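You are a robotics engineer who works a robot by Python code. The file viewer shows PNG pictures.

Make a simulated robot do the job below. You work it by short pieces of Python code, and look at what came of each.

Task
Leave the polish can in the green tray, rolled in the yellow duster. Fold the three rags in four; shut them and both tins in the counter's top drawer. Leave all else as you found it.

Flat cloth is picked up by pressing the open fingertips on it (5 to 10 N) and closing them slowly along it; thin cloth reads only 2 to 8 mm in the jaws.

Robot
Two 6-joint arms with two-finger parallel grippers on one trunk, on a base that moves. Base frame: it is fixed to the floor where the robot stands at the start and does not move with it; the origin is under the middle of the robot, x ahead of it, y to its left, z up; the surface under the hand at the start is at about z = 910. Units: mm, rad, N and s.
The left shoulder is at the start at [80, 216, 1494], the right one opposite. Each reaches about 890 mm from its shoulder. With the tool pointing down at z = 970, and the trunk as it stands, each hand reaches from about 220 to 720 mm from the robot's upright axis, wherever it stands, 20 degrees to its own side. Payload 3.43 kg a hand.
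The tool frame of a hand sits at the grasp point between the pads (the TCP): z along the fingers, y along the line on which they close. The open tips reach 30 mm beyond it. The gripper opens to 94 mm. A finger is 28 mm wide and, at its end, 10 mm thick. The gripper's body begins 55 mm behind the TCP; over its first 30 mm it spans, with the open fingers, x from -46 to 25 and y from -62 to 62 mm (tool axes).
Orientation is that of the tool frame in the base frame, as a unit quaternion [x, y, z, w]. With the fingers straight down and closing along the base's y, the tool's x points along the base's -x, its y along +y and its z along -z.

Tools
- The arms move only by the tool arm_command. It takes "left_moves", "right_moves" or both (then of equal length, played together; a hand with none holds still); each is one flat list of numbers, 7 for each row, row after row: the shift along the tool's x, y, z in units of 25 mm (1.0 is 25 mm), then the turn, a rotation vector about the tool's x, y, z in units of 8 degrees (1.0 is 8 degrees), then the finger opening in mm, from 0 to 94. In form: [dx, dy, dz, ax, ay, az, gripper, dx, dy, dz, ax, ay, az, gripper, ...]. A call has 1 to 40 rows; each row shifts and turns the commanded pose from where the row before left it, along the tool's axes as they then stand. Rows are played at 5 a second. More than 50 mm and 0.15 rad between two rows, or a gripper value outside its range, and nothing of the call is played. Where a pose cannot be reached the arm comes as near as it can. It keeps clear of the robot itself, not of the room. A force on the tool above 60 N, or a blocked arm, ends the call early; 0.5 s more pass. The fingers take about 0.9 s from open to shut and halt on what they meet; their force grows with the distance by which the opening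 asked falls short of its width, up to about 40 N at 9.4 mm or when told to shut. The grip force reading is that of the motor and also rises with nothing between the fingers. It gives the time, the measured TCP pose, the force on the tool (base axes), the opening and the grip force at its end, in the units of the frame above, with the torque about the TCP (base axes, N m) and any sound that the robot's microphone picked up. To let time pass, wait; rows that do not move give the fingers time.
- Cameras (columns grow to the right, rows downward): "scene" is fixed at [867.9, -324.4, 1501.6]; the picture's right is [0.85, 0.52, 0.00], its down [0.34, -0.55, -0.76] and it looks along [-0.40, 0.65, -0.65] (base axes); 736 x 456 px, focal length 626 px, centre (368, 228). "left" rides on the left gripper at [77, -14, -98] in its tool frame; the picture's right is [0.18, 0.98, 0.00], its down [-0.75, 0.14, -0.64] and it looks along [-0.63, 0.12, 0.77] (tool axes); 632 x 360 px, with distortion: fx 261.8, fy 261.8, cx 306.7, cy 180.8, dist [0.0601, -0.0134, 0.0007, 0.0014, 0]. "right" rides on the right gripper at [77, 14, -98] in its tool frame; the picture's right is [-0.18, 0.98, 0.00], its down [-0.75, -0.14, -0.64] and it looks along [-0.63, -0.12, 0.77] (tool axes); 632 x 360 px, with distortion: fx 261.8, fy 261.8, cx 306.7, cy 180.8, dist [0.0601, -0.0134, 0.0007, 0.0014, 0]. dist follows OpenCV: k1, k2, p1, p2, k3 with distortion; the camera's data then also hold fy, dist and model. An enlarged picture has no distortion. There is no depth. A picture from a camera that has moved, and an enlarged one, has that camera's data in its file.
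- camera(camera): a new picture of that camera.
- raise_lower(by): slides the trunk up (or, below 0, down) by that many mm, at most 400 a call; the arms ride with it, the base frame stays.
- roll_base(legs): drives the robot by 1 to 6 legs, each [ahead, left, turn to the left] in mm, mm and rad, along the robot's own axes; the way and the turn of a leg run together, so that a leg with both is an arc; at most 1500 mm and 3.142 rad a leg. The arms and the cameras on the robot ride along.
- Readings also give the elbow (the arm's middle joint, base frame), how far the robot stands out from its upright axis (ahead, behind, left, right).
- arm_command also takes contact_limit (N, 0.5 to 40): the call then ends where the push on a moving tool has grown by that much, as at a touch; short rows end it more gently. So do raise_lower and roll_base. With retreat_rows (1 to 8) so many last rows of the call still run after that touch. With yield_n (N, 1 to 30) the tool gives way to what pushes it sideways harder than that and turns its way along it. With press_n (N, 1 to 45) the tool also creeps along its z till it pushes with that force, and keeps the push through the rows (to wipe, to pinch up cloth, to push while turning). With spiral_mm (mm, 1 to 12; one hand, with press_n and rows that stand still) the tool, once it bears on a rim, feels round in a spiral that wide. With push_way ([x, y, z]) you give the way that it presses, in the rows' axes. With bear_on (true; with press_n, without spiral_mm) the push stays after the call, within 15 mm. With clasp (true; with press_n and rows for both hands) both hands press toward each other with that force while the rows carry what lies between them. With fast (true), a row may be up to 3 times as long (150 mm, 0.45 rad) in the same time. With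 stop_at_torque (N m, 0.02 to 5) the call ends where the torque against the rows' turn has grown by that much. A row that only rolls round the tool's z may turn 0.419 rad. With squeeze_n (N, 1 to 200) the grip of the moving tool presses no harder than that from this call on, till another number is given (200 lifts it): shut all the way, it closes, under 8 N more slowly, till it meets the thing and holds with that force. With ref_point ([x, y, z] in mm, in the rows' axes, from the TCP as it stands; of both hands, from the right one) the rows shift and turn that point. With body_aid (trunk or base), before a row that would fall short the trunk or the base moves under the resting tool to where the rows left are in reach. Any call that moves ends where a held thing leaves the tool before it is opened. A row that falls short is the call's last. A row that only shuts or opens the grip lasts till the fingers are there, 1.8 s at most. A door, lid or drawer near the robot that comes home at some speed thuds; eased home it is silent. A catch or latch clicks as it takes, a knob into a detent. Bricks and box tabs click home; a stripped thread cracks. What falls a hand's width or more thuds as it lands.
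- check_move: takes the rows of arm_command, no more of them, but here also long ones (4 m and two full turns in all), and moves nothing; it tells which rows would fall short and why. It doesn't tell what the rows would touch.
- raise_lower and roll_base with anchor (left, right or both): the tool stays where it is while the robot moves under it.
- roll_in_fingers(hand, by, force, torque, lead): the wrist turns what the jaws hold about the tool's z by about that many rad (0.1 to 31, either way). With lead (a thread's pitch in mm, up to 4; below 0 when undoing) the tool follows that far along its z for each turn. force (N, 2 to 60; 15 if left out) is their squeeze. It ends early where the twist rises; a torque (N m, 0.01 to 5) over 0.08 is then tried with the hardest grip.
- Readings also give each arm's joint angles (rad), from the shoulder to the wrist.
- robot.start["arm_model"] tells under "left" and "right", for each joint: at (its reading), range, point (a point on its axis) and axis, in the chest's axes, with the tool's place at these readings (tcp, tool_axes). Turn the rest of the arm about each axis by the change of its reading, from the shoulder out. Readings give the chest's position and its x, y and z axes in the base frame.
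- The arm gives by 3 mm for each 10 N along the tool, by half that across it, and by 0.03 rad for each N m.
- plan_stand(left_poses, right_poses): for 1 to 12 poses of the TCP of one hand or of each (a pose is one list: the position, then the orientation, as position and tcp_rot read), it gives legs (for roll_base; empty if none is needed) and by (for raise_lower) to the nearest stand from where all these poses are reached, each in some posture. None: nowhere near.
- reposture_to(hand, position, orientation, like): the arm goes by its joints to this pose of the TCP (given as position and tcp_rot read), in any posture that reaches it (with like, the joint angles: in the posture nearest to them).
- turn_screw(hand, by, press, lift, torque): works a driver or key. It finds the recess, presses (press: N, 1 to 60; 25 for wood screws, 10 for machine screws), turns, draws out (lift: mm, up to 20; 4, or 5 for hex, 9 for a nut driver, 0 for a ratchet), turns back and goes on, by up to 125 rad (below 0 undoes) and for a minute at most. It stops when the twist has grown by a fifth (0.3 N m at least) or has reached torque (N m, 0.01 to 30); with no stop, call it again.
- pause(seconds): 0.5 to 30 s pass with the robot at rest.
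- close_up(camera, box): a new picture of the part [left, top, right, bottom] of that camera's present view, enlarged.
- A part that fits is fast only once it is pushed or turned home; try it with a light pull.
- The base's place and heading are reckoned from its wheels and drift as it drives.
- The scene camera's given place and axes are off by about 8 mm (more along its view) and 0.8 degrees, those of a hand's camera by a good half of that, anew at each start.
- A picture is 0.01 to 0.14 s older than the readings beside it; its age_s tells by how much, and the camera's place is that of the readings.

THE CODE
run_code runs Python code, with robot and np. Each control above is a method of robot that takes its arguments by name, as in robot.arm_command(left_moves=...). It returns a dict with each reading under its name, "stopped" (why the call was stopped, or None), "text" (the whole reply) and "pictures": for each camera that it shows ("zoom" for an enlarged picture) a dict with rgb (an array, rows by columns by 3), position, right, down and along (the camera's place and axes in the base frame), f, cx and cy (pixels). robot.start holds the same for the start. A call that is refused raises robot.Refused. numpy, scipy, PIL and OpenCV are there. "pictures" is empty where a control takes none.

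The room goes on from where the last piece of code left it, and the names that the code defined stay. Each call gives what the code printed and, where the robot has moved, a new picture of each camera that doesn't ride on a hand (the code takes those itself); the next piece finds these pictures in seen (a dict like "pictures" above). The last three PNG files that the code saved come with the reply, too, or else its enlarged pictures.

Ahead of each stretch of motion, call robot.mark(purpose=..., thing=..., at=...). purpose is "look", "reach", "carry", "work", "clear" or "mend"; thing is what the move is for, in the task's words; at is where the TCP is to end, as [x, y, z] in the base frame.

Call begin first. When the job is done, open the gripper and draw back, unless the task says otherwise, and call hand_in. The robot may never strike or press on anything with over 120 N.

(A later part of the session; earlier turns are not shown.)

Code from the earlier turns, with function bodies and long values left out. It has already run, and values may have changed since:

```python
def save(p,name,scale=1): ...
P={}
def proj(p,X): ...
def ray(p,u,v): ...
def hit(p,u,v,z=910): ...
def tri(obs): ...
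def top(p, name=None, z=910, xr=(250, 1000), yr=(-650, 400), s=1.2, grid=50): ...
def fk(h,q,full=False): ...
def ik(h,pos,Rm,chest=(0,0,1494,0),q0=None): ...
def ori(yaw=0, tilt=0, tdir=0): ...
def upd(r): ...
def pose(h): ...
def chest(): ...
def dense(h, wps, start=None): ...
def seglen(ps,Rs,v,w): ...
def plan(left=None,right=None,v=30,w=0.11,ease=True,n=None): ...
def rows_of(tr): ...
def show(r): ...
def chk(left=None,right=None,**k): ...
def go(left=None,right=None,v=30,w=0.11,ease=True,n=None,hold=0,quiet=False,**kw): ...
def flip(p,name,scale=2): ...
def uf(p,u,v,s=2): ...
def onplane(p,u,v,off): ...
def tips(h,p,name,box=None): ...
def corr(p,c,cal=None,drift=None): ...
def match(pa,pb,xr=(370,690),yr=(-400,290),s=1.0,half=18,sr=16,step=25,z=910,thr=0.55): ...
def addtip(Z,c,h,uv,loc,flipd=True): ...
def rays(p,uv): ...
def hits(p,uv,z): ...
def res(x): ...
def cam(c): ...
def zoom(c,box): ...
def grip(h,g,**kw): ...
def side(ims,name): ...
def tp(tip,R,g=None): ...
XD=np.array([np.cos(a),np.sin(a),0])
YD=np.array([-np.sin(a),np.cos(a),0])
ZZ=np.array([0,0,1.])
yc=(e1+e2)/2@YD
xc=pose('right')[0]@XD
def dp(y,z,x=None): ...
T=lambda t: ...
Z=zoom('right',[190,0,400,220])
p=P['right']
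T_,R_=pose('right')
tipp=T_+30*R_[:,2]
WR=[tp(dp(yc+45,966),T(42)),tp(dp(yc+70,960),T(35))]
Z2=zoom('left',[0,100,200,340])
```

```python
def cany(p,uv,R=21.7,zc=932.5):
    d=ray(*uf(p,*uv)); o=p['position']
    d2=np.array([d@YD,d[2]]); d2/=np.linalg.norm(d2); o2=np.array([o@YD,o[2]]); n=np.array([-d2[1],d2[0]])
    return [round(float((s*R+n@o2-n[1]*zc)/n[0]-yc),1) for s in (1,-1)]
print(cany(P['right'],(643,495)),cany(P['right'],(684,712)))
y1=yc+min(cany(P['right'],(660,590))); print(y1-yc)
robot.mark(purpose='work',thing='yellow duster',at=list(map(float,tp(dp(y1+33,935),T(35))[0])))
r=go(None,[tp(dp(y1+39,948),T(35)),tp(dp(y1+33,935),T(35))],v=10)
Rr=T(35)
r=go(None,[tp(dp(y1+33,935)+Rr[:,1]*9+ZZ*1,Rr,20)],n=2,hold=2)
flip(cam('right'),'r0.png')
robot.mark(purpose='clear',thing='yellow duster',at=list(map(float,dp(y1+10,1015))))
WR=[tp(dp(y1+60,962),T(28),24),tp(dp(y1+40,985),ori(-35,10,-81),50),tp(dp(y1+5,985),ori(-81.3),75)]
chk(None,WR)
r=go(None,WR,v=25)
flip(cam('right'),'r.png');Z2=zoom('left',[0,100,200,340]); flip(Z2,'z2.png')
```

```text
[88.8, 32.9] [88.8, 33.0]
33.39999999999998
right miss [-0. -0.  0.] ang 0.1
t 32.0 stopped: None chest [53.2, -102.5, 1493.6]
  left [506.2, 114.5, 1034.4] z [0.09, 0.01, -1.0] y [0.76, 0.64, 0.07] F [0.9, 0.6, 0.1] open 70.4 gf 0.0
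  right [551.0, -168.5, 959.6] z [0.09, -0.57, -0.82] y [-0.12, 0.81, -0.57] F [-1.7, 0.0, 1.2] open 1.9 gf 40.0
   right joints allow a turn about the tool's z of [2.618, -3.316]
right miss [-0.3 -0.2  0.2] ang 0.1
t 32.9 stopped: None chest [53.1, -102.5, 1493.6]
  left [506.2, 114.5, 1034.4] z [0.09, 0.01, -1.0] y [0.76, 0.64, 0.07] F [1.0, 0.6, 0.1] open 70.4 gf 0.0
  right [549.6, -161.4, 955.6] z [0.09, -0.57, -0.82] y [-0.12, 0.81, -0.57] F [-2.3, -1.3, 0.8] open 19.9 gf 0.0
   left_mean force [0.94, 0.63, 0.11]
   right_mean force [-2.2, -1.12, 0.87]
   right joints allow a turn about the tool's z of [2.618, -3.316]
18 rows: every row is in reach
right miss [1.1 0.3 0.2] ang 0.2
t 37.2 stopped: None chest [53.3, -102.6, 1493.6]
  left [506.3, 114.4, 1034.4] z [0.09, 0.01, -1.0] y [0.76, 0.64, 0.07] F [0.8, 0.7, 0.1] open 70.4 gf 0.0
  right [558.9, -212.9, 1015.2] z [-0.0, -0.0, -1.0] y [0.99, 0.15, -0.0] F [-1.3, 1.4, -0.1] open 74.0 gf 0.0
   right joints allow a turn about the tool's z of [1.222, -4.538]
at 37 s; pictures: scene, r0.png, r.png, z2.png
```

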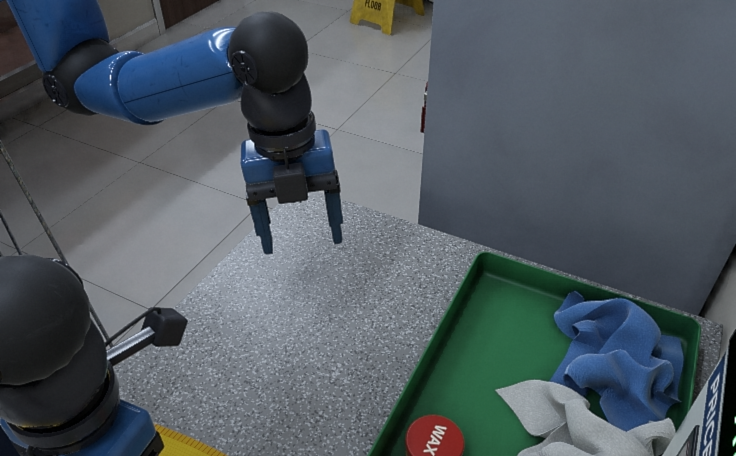

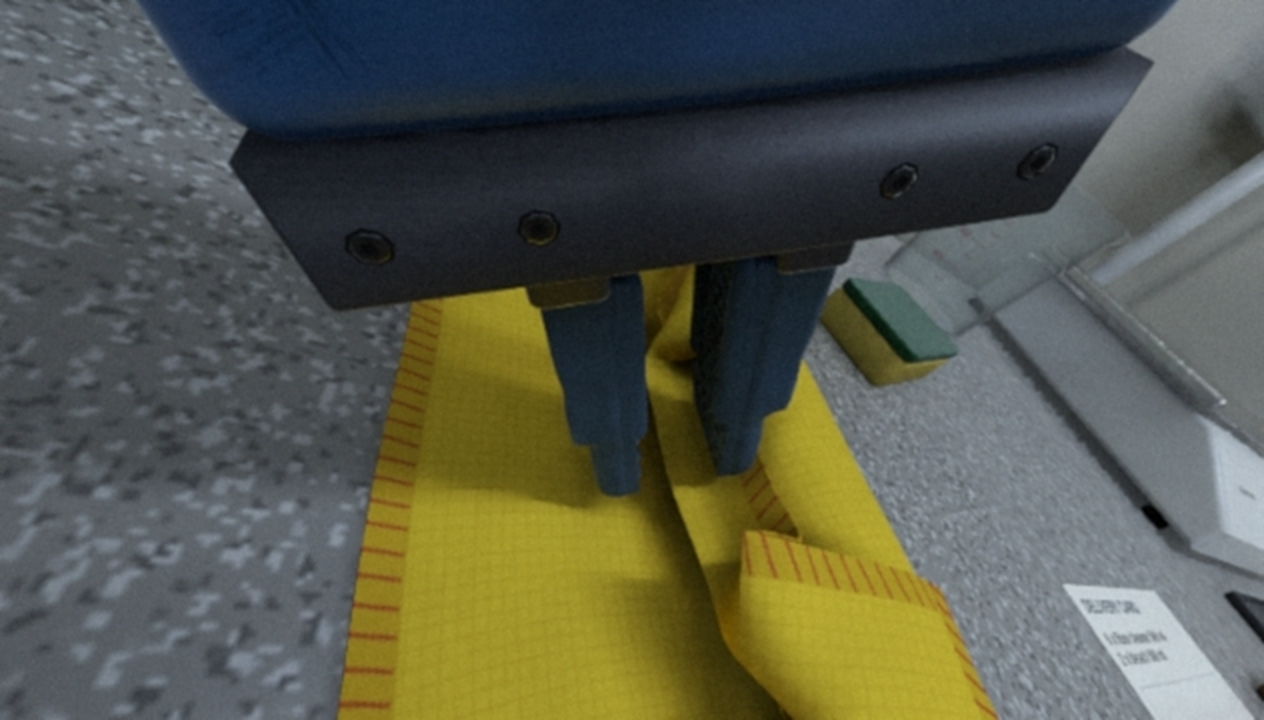

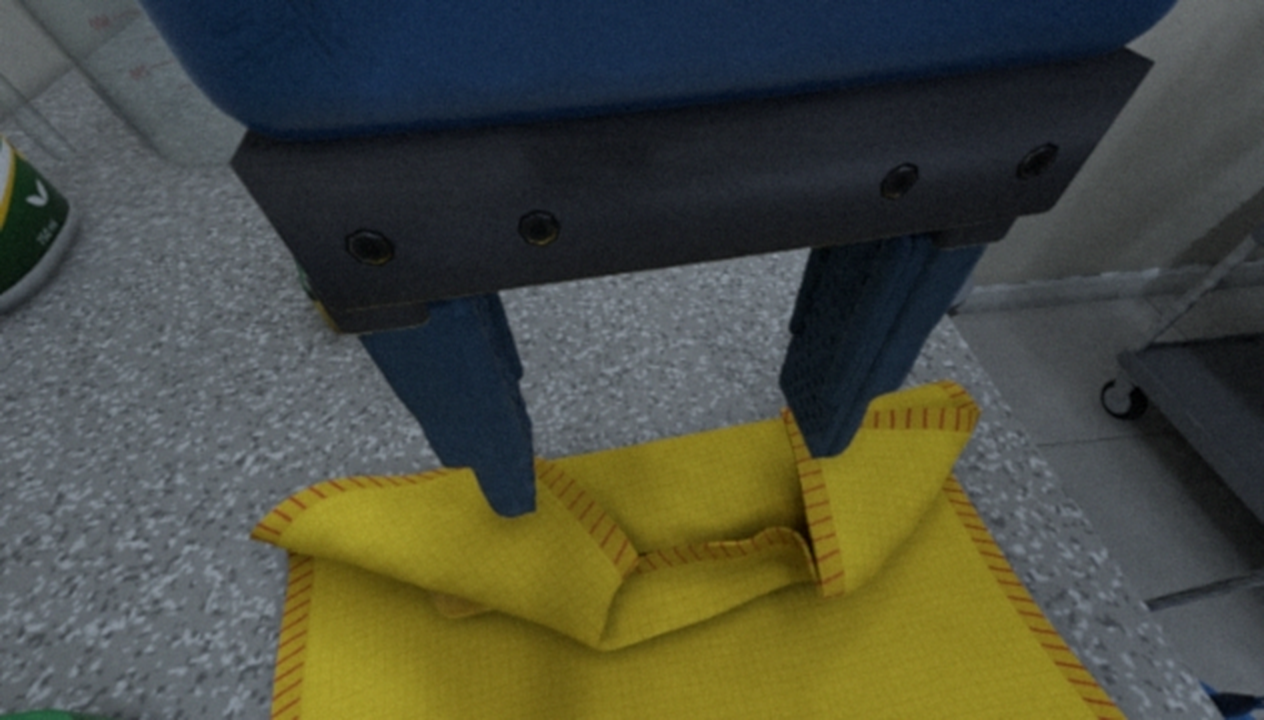

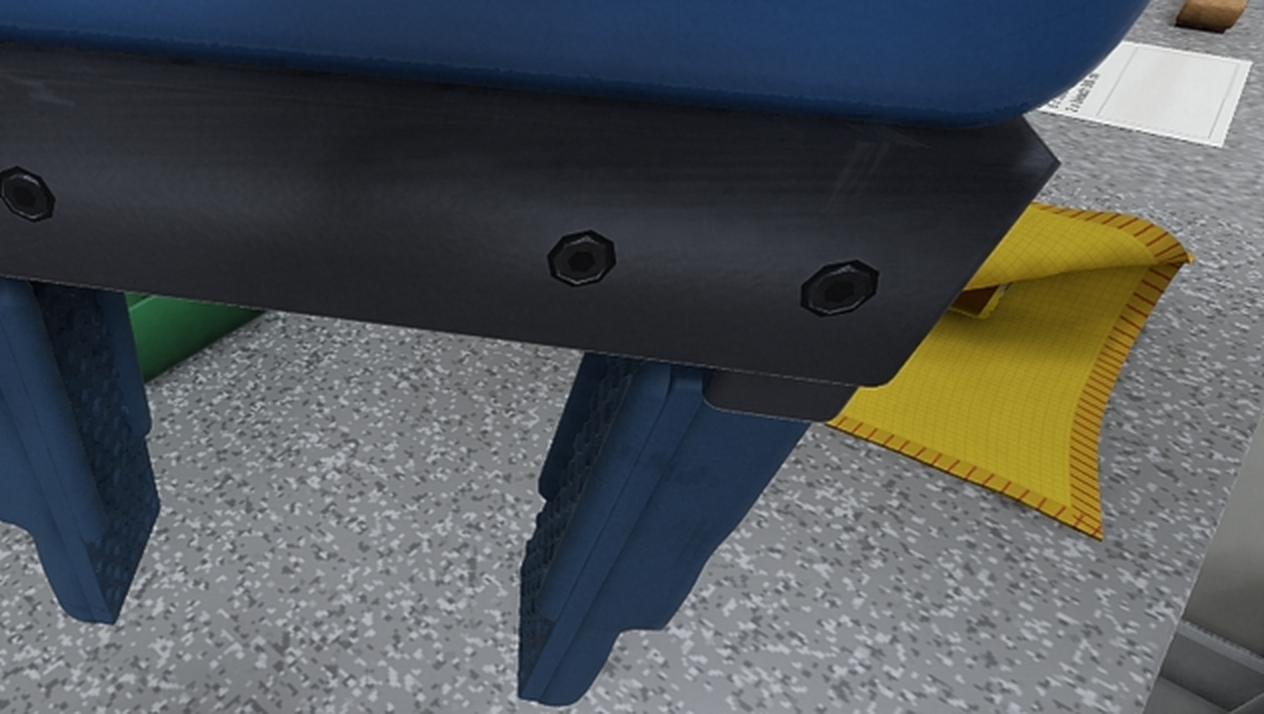

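```python
RS=ori(-81.3)
def stroke_pts(ycan,Rr=23.5,a0=22,a1=32,zc=932.5,x=None):
    pts=[]
    a0=np.radians(a0);a1=np.radians(a1)
    for a in np.linspace(-a0,0,3): pts.append((ycan+Rr*(a+a0)+Rr*np.sin(a)-13,zc+Rr*np.cos(a)))
    c=ycan+Rr*a0+26
    for a in np.linspace(0,a1,4): pts.append((c+Rr*a+Rr*np.sin(a)+13,zc+Rr*np.cos(a)))
    return pts,c+Rr*a1
pts,y2=stroke_pts(y1); print([(round(a-yc,1),round(b,1)) for a,b in pts],y2-yc)
robot.mark(purpose='work',thing='polish can in the yellow duster',at=list(map(float,dp(pts[-1][0],pts[-1][1]+30))))
r=go(None,[tp(dp(pts[0][0]+2,972),RS),tp(dp(pts[0][0],pts[0][1]+5),RS)],v=15)
r=upd(robot.arm_command(right_moves=[0,0,3/25,0,0,0,75]+[0,0,0,0,0,0,75]*2,press_n=6)); show(r)
flip(cam('right'),'r.png')
```

```text
[(np.float64(11.6), np.float64(954.3)), (np.float64(20.4), np.float64(955.6)), (np.float64(29.4), np.float64(956.0)), (np.float64(81.4), np.float64(956.0)), (np.float64(90.1), np.float64(955.6)), (np.float64(98.7), np.float64(954.4)), (np.float64(107.0), np.float64(952.4))] 81.54822820780802
right miss [-0.3 -0.  -0.2] ang 0.2
t 38.6 stopped: None chest [53.2, -102.6, 1493.6]
  left [506.2, 114.4, 1034.4] z [0.09, 0.01, -1.0] y [0.76, 0.64, 0.07] F [0.9, 0.7, 0.1] open 70.4 gf 0.0
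  right [561.6, -239.7, 989.1] z [-0.0, -0.0, -1.0] y [0.99, 0.15, -0.0] F [0.6, 0.7, 2.5] open 74.0 gf 0.1
   right joints allow a turn about the tool's z of [1.396, -4.538]
t 39.5 stopped: None chest [53.1, -102.6, 1493.6]
  left [506.1, 114.4, 1034.4] z [0.09, 0.01, -1.0] y [0.76, 0.64, 0.07] F [0.8, 0.6, 0.0] open 70.4 gf 0.0
  right [562.0, -239.8, 984.5] z [-0.0, -0.0, -1.0] y [0.99, 0.15, -0.0] F [-2.3, 0.6, 2.3] open 74.0 gf 0.0
   left_mean force [0.84, 0.69, 0.05]
   right_mean force [-1.18, 0.77, 1.12]
   right joints allow a turn about the tool's z of [1.396, -4.538]
at 40 s; pictures: scene, r.png
```

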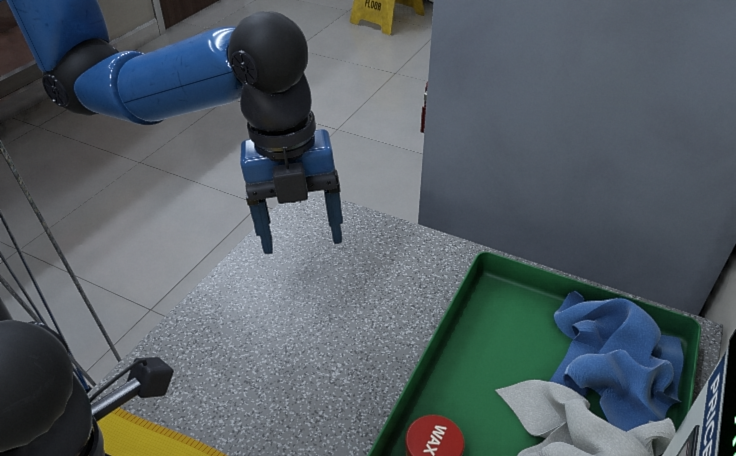

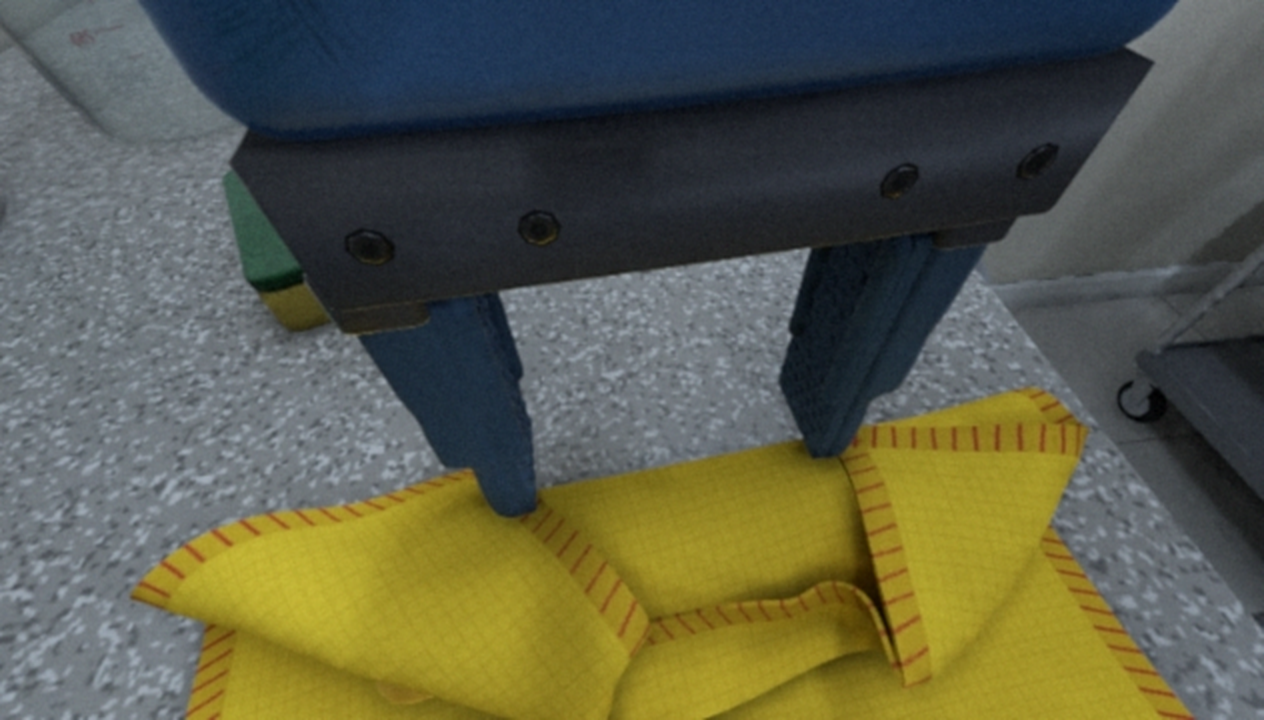

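```python
print(cany(P['right'],(680,463),23))
dz=pose('right')[0][2]-30-pts[0][1]-1.0
r=go(None,[tp(dp(y,z+dz),RS) for y,z in pts[1:]],v=9,ease=False,press_n=6)
flip(cam('right'),'r.png');Z2=zoom('left',[0,100,200,340]); flip(Z2,'z2.png')
```

```text
[33.2, -18.3]
right miss [-0.7  1.1  2.2] ang 0.2
t 42.4 stopped: None chest [52.2, -101.8, 1493.5]
  left [505.5, 115.0, 1034.5] z [0.09, 0.01, -1.0] y [0.76, 0.64, 0.07] F [1.0, 0.4, 0.0] open 70.4 gf 0.0
  right [546.8, -144.3, 983.8] z [0.0, -0.0, -1.0] y [0.99, 0.15, 0.0] F [-1.1, -1.3, 5.5] open 74.0 gf 0.3
   right joints allow a turn about the tool's z of [1.047, -4.712]
at 42 s; pictures: scene, r.png, z2.png
```

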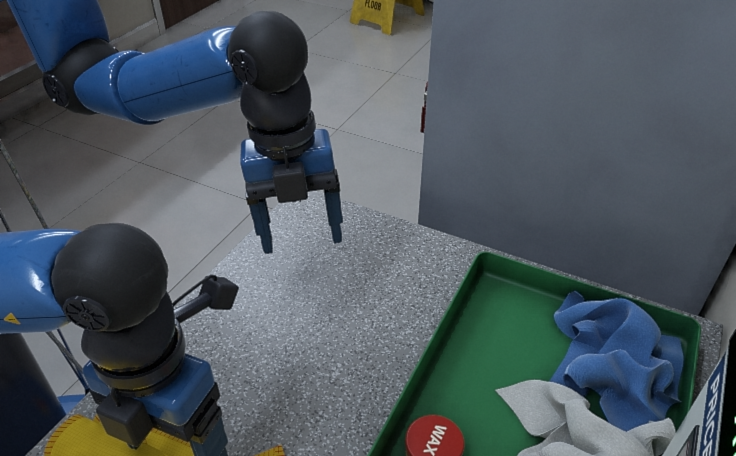

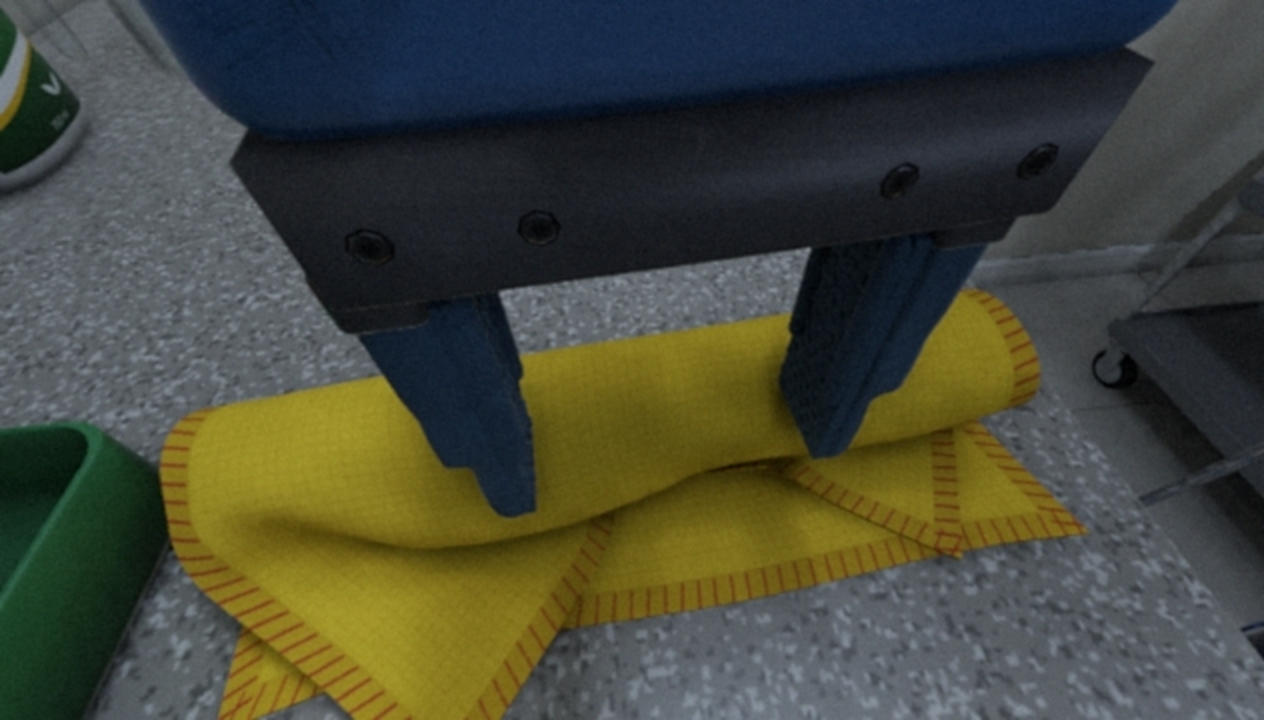

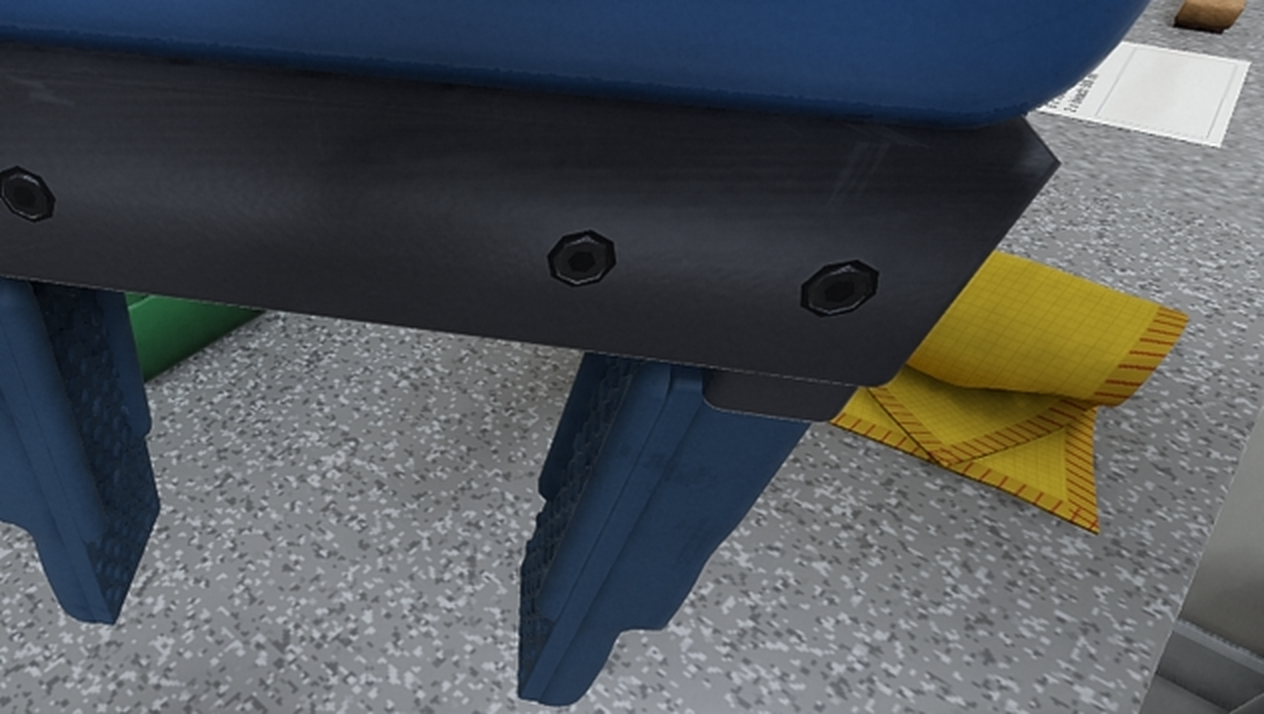

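```python
print(cany(P['right'],(650,340),23), [hit(*uf(P['right'],*uv),910)@YD-yc for uv in [(700,605),(1085,530),(222,715)]])
y2=yc+max(cany(P['right'],(650,340),23))
pts,y3=stroke_pts(y2,Rr=24,a0=28,a1=32,zc=933)
robot.mark(purpose='work',thing='polish can in the yellow duster',at=list(map(float,dp(pts[-1][0],pts[-1][1]+30))))
r=go(None,[tp(dp(y2+27,968),RS),tp(dp(y2,974),RS),tp(dp(pts[0][0],964),RS)],v=15)
flip(cam('right'),'r.png')
```

```text
[81.5, 20.8] [np.float64(141.3805893659178), np.float64(141.68303301129208), np.float64(141.3374479961476)]
right miss [-0.  -1.5 -3.9] ang 0.2
t 44.2 stopped: None chest [53.3, -102.7, 1493.6]
  left [506.3, 114.3, 1034.4] z [0.09, 0.01, -1.0] y [0.76, 0.64, 0.07] F [0.0, 0.6, -0.8] open 70.4 gf 0.1
  right [555.0, -196.1, 990.1] z [-0.0, 0.0, -1.0] y [0.99, 0.15, -0.0] F [-2.8, 1.0, -0.1] open 74.0 gf 0.0
   right joints allow a turn about the tool's z of [1.222, -4.712]
at 44 s; pictures: scene, r.png
```

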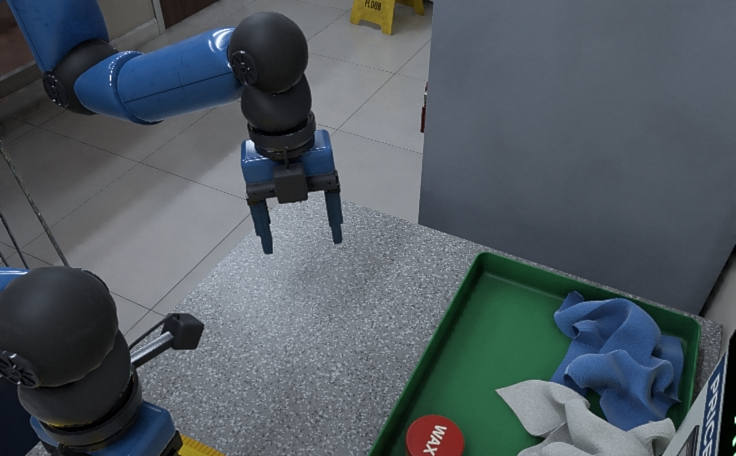

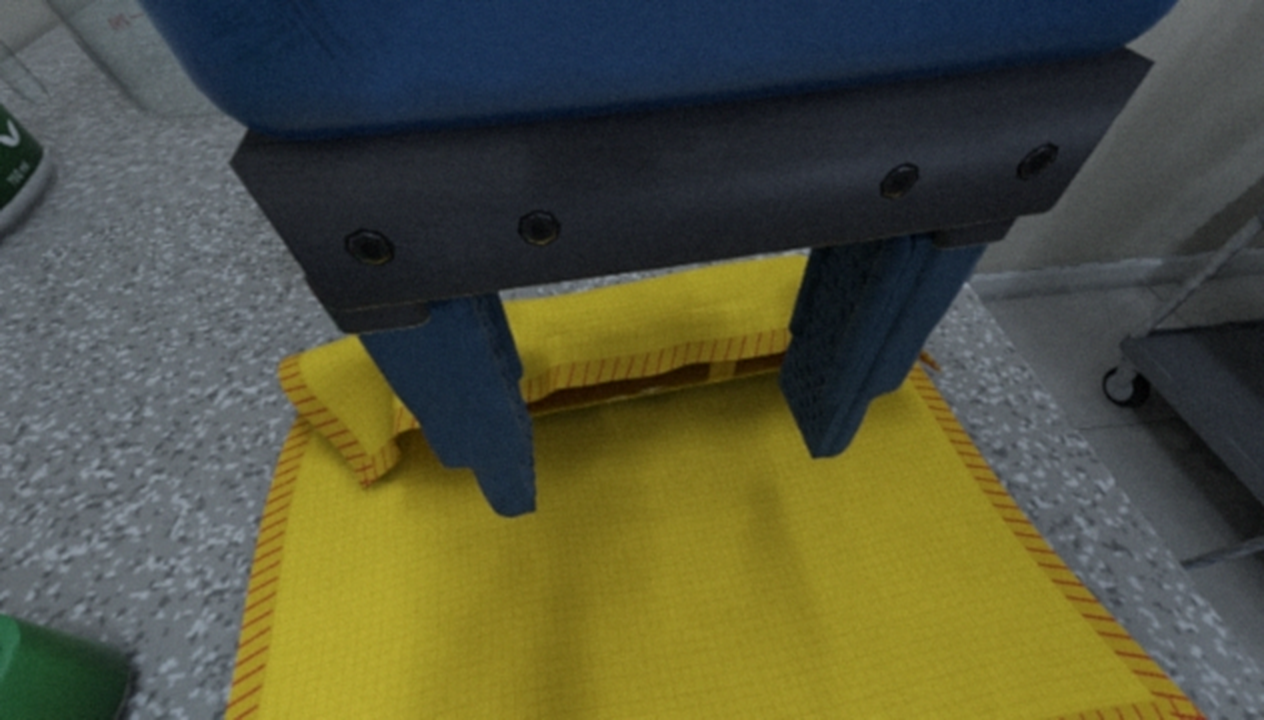

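```python
p=cam('right'); flip(p,'r.png');Z2=zoom('left',[0,100,200,340]); flip(Z2,'z2.png')
top(p,'t.png',910,(350,800),(-480,-50),2)
```

```text
at 44 s; pictures: r.png, z2.png, t.png
```

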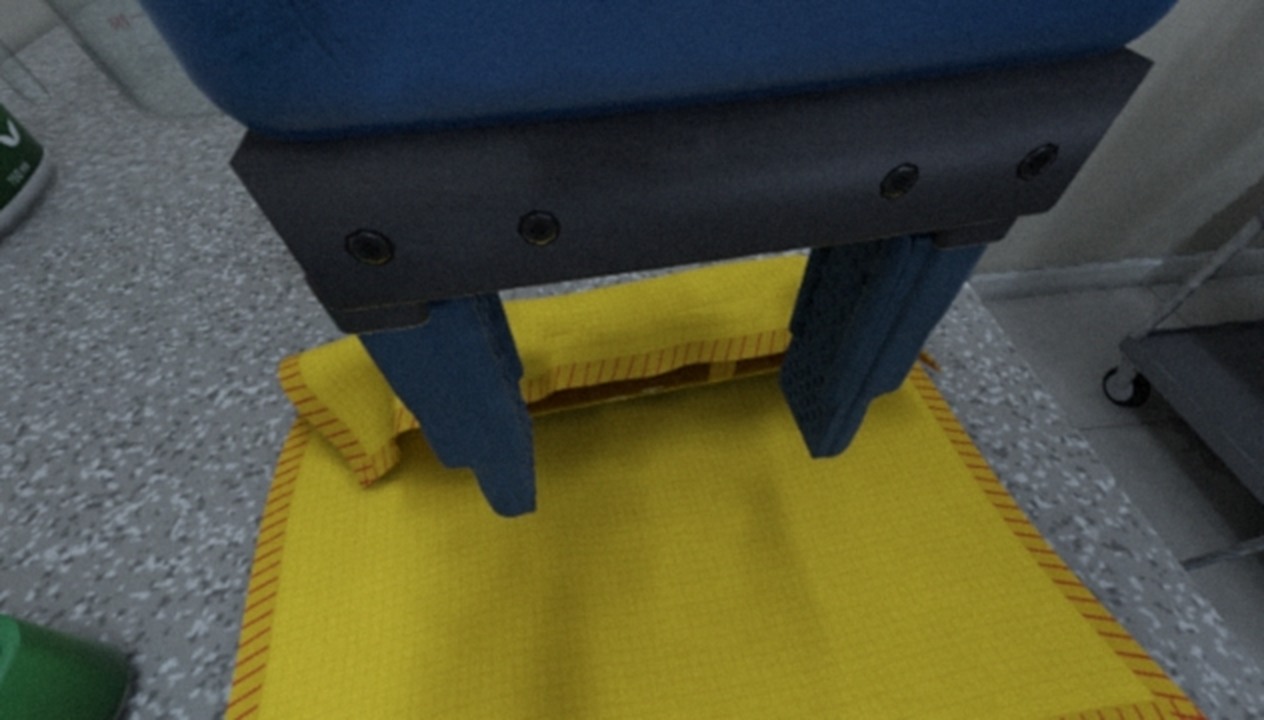

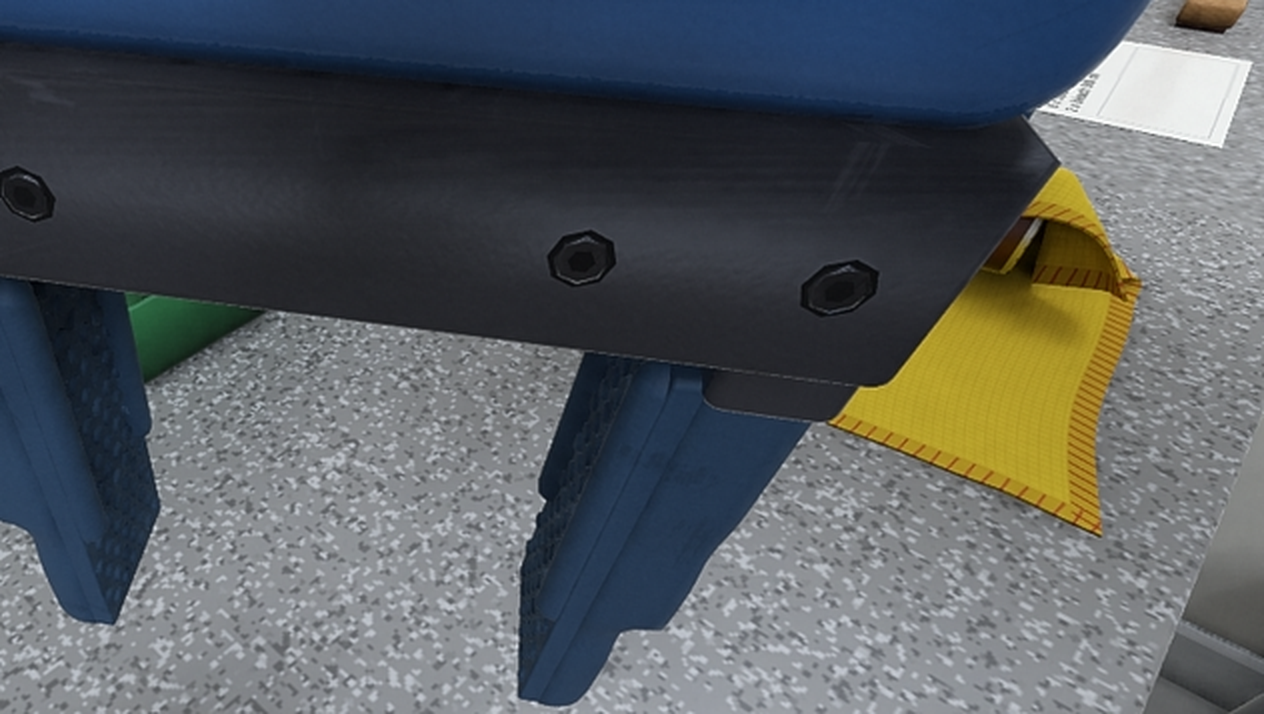

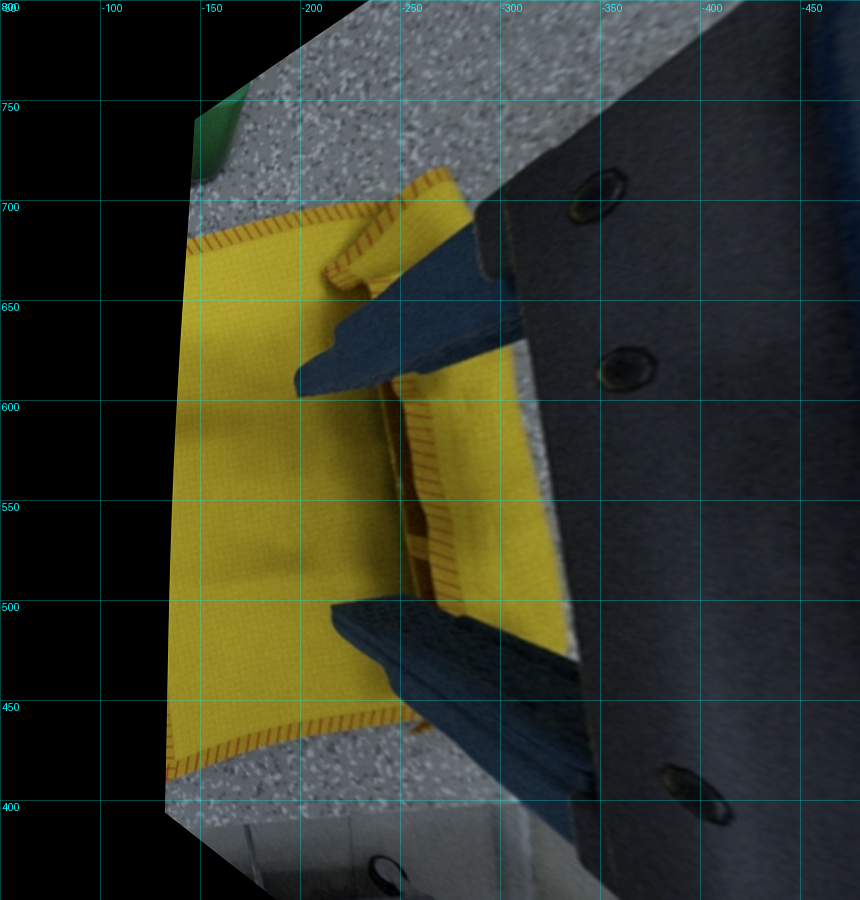

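```python
Z=zoom('right',[210,120,440,240]); flip(Z,'z1.png')
p=P['right']
for uv in [(545,412),(650,393),(770,371)]: print('bottom',cany(p,uv,21.7),hit(*uf(p,*uv),915)@XD-xc)
for uv in [(520,298),(650,277),(790,255)]: print('top',cany(p,uv,23))
print(p['position']@YD-yc,p['position'][2], [ray(*uf(p,*uv))@np.array([YD,ZZ]).T*100 for uv in [(560,388),(650,370),(760,356)]])
```

```text
bottom [46.3, -6.4] 38.92524866339977
bottom [45.5, -7.3] -3.8679671393986155
bottom [44.3, -8.7] -55.93576231659637
top [-6.7, -74.0]
top [-8.9, -76.7]
top [-10.7, -79.0]
129.00514822417048 1091.0983102995224 [array([-59.8, -80. ]), array([-60.1, -79.1]), array([-56.9, -75.8])]
at 44 s; pictures: z1.png
```

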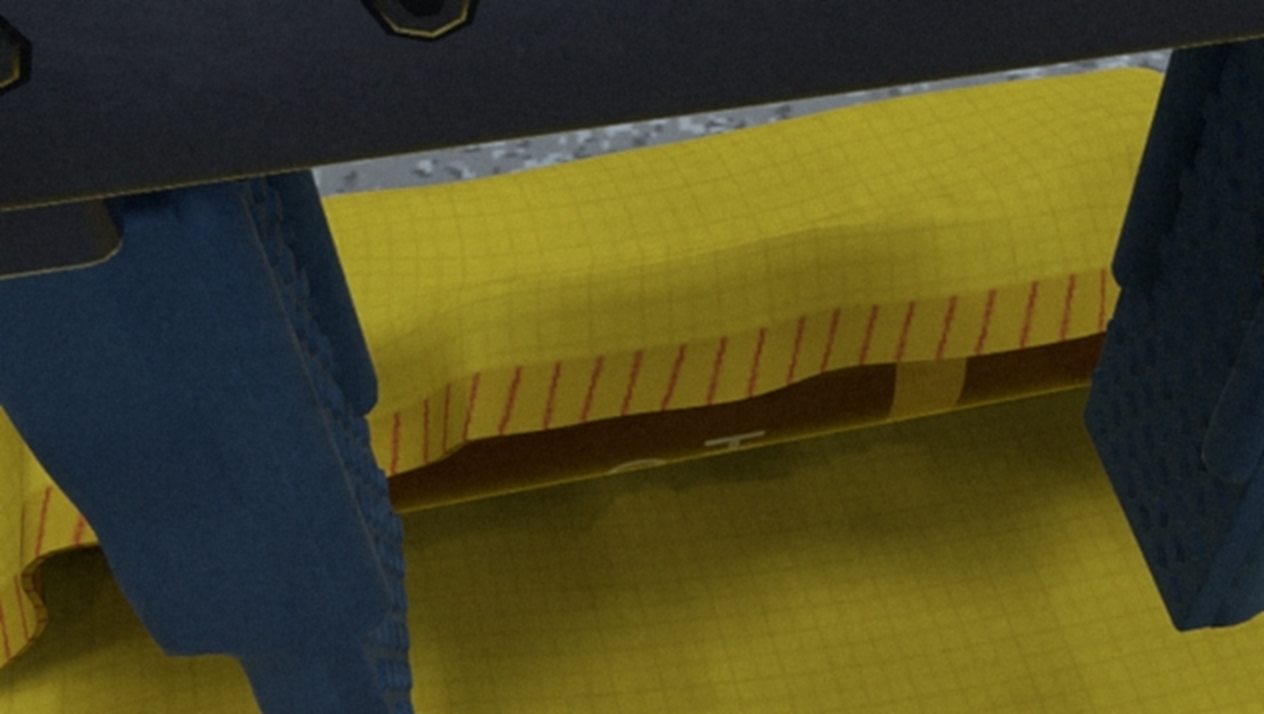

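```python
RS=ori(-51.3)
def stroke2(ycan,a0=22,Rr=23.5,zc=932.5,flat=55):
    a0=np.radians(a0)
    pts=[(ycan+Rr*(a+a0)+Rr*np.sin(a)-31,zc+Rr*np.cos(a)) for a in np.linspace(-a0,0,3)]
    c=ycan+Rr*a0+flat
    pts.append((c-31+flat,zc+Rr))
    return pts,c
pts,y2=stroke2(yc-7.5)
robot.mark(purpose='mend',thing='polish can in the yellow duster',at=list(map(float,dp(pts[-1][0],pts[-1][1]+30))))
r=go(None,[tp(dp(yc+30,976),ori(-72),70),tp(dp(pts[0][0]+10,978),ori(-54),66),tp(dp(pts[0][0],968),RS,66),tp(dp(pts[0][0],pts[0][1]+4),RS,66)],v=20)
r=upd(robot.arm_command(right_moves=[0,0,3/25,0,0,0,66]+[0,0,0,0,0,0,66]*2,press_n=6)); show(r)
flip(cam('right'),'r0.png')
dz=pose('right')[0][2]-30-pts[0][1]-0.5
r=go(None,[tp(dp(y,z+dz),RS) for y,z in pts[1:]],v=11,ease=False,press_n=6)
flip(cam('right'),'r.png');Z2=zoom('left',[0,100,200,340]); flip(Z2,'z2.png')
```

```text
right miss [-0.  -0.3 -0.1] ang 0.5
t 46.4 stopped: None chest [53.1, -102.4, 1493.6]
  left [506.1, 114.6, 1034.4] z [0.09, 0.01, -1.0] y [0.76, 0.64, 0.07] F [0.0, 0.6, -0.8] open 70.4 gf 0.1
  right [570.8, -298.2, 988.2] z [0.0, 0.0, -1.0] y [0.78, 0.63, 0.0] F [-0.5, -2.0, -0.7] open 64.9 gf 0.1
   right joints allow a turn about the tool's z of [1.92, -3.84]
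t 47.1 stopped: None chest [52.1, -102.6, 1493.7]
  left [505.6, 114.3, 1034.8] z [0.09, 0.01, -1.0] y [0.76, 0.64, 0.07] F [0.0, 0.6, -0.8] open 70.4 gf 0.0
  right [571.1, -298.1, 982.9] z [0.01, 0.01, -1.0] y [0.78, 0.63, 0.01] F [-0.4, -1.3, 6.0] open 64.8 gf 0.1
   left_mean force [-0.01, 0.6, -0.81]
   right_mean force [-0.93, -1.66, 3.06]
   right joints allow a turn about the tool's z of [1.92, -3.84]
right miss [-0.7 -0.1  0.9] ang 0.7
t 50.0 stopped: None chest [52.0, -102.1, 1493.6]
  left [505.4, 114.8, 1034.6] z [0.09, 0.01, -1.0] y [0.76, 0.64, 0.07] F [0.2, 0.7, -0.9] open 70.4 gf 0.0
  right [550.8, -171.6, 985.0] z [-0.01, -0.01, -1.0] y [0.78, 0.63, -0.01] F [-1.4, -1.0, 6.8] open 65.1 gf 0.8
   right joints allow a turn about the tool's z of [1.745, -4.189]
at 50 s; pictures: scene, r0.png, r.png, z2.png
```

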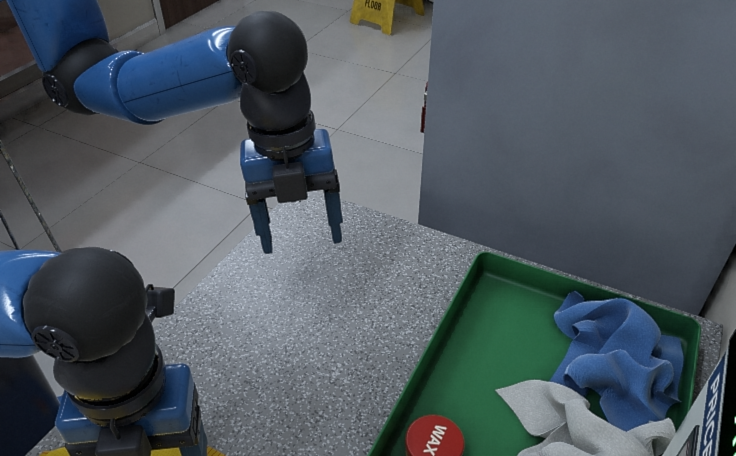

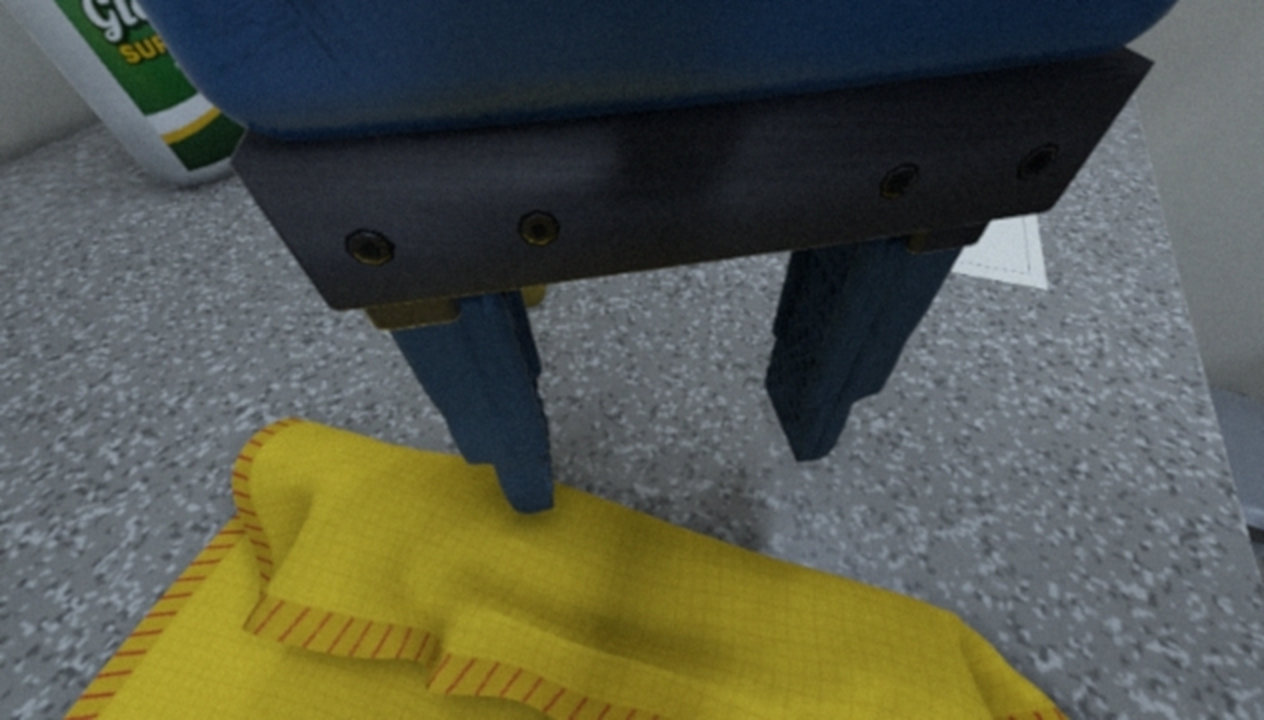

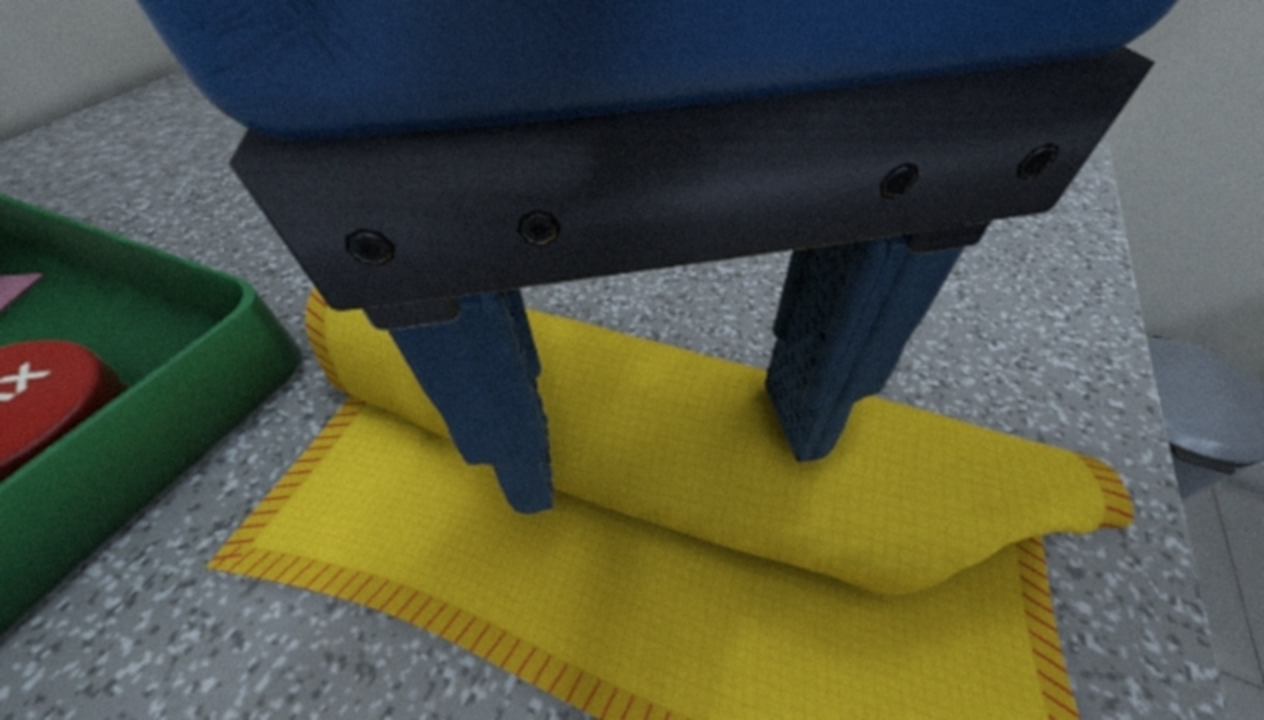

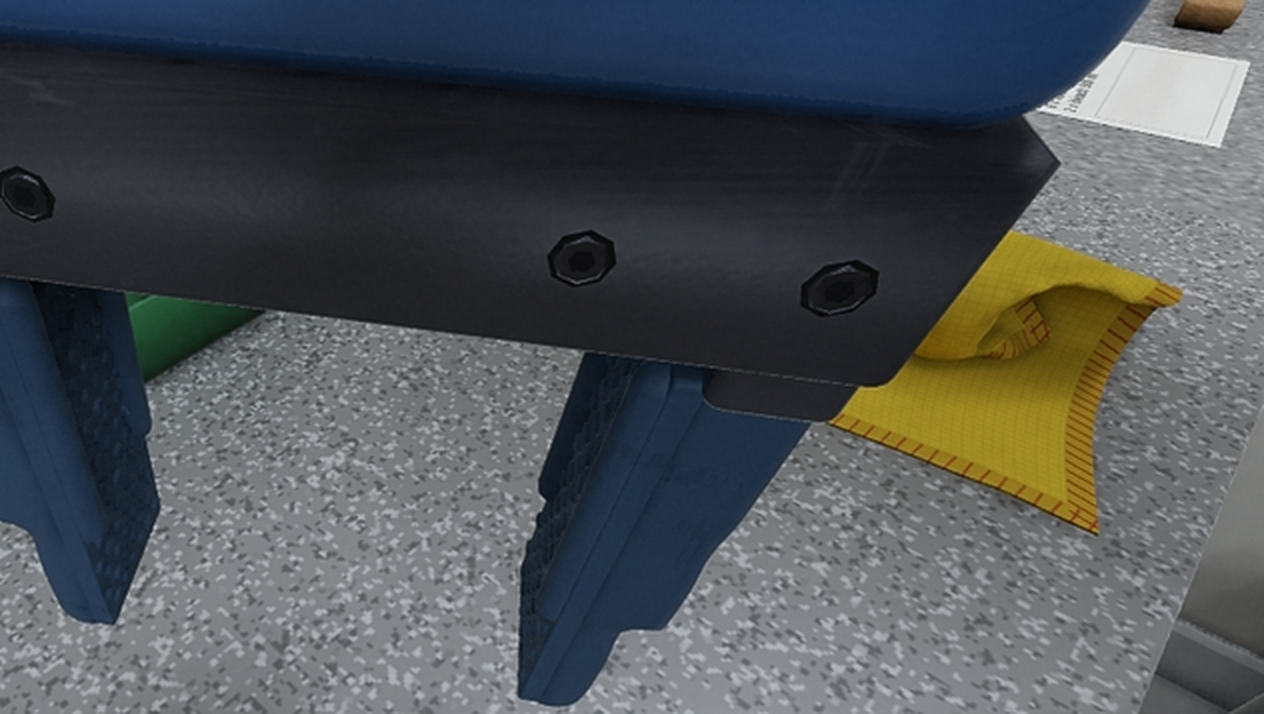

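```python
p=P['right']
print('top',cany(p,(650,337),23),cany(p,(950,420),23),'bottom',cany(p,(650,520),23),cany(p,(800,570),23), 'finger',pose('right')[0]@YD-yc)
T_=pose('right')[0]
robot.mark(purpose='work',thing='polish can in the yellow duster',at=list(map(float,T_+[0,0,14])))
r=go(None,[(T_+[0,0,3],RS),(T_+[0,0,17],RS)],v=5,hold=1)
p=cam('right');flip(p,'r.png')
```

```text
top [55.7, -4.3] [57.0, -2.8] bottom [119.8, 70.5] [119.2, 69.8] finger 80.56448264092026
right miss [-0.2 -0.5 -3.2] ang 0.4
t 51.6 stopped: None chest [53.0, -102.7, 1493.6]
  left [506.1, 114.3, 1034.6] z [0.09, 0.01, -1.0] y [0.76, 0.64, 0.07] F [-0.2, 0.5, -0.5] open 70.4 gf 0.0
  right [550.6, -172.1, 998.8] z [0.01, 0.0, -1.0] y [0.78, 0.63, 0.01] F [-1.8, -0.3, -2.6] open 64.9 gf 0.1
   right joints allow a turn about the tool's z of [1.745, -4.189]
at 52 s; pictures: scene, r.png
```

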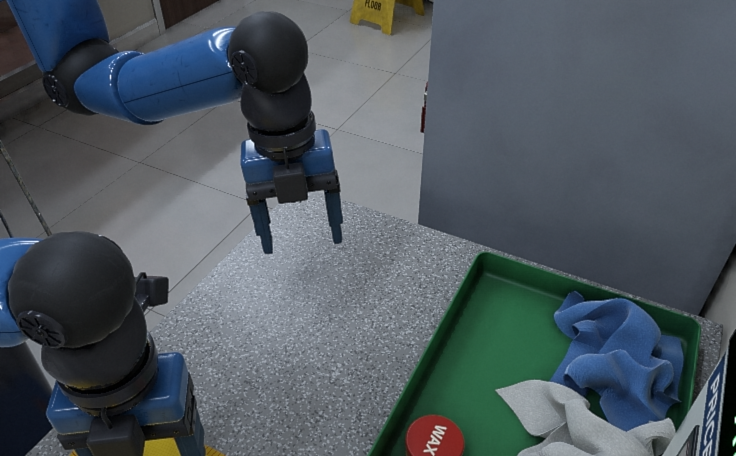

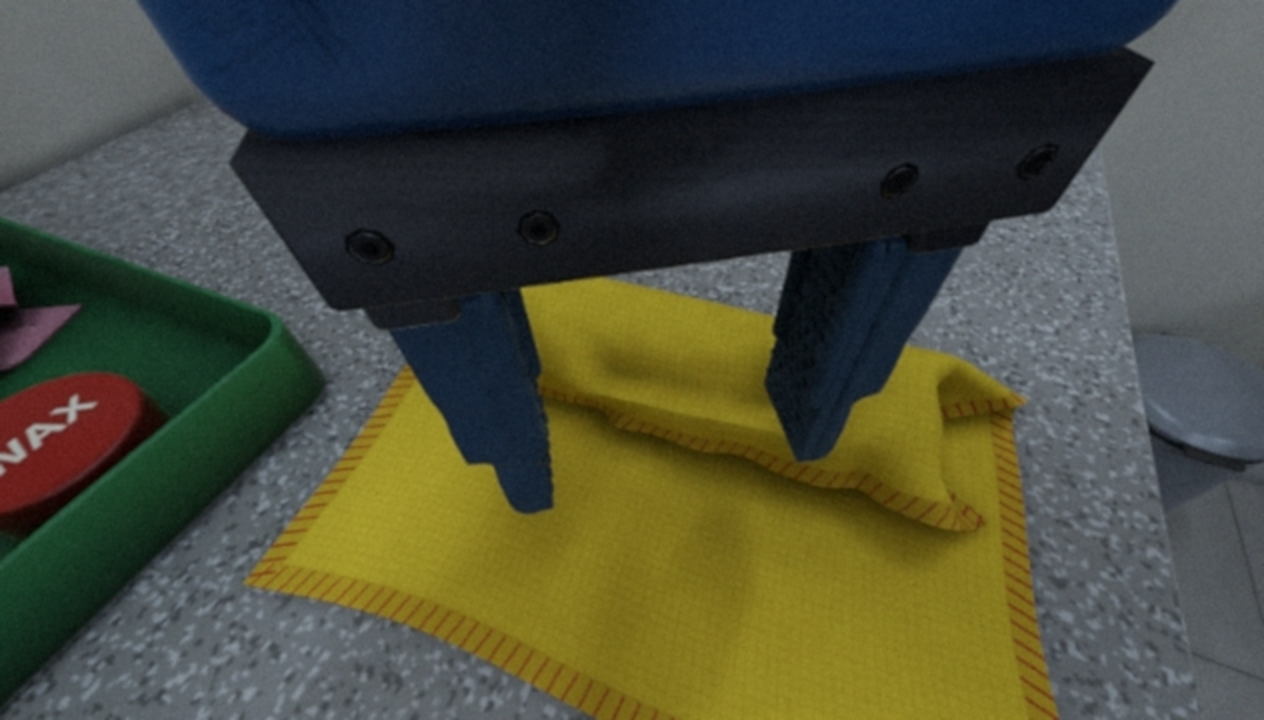

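```python
p=cam('right');flip(p,'r.png')
print('top',cany(p,(680,296),23),cany(p,(930,352),23))
Z=zoom('right',[100,60,380,240]); flip(Z,'z1.png')
Z2=zoom('left',[0,200,110,300]); flip(Z2,'z2.png')
```

```text
top [18.9, -46.1] [18.3, -46.9]
at 52 s; pictures: r.png, z1.png, z2.png
```

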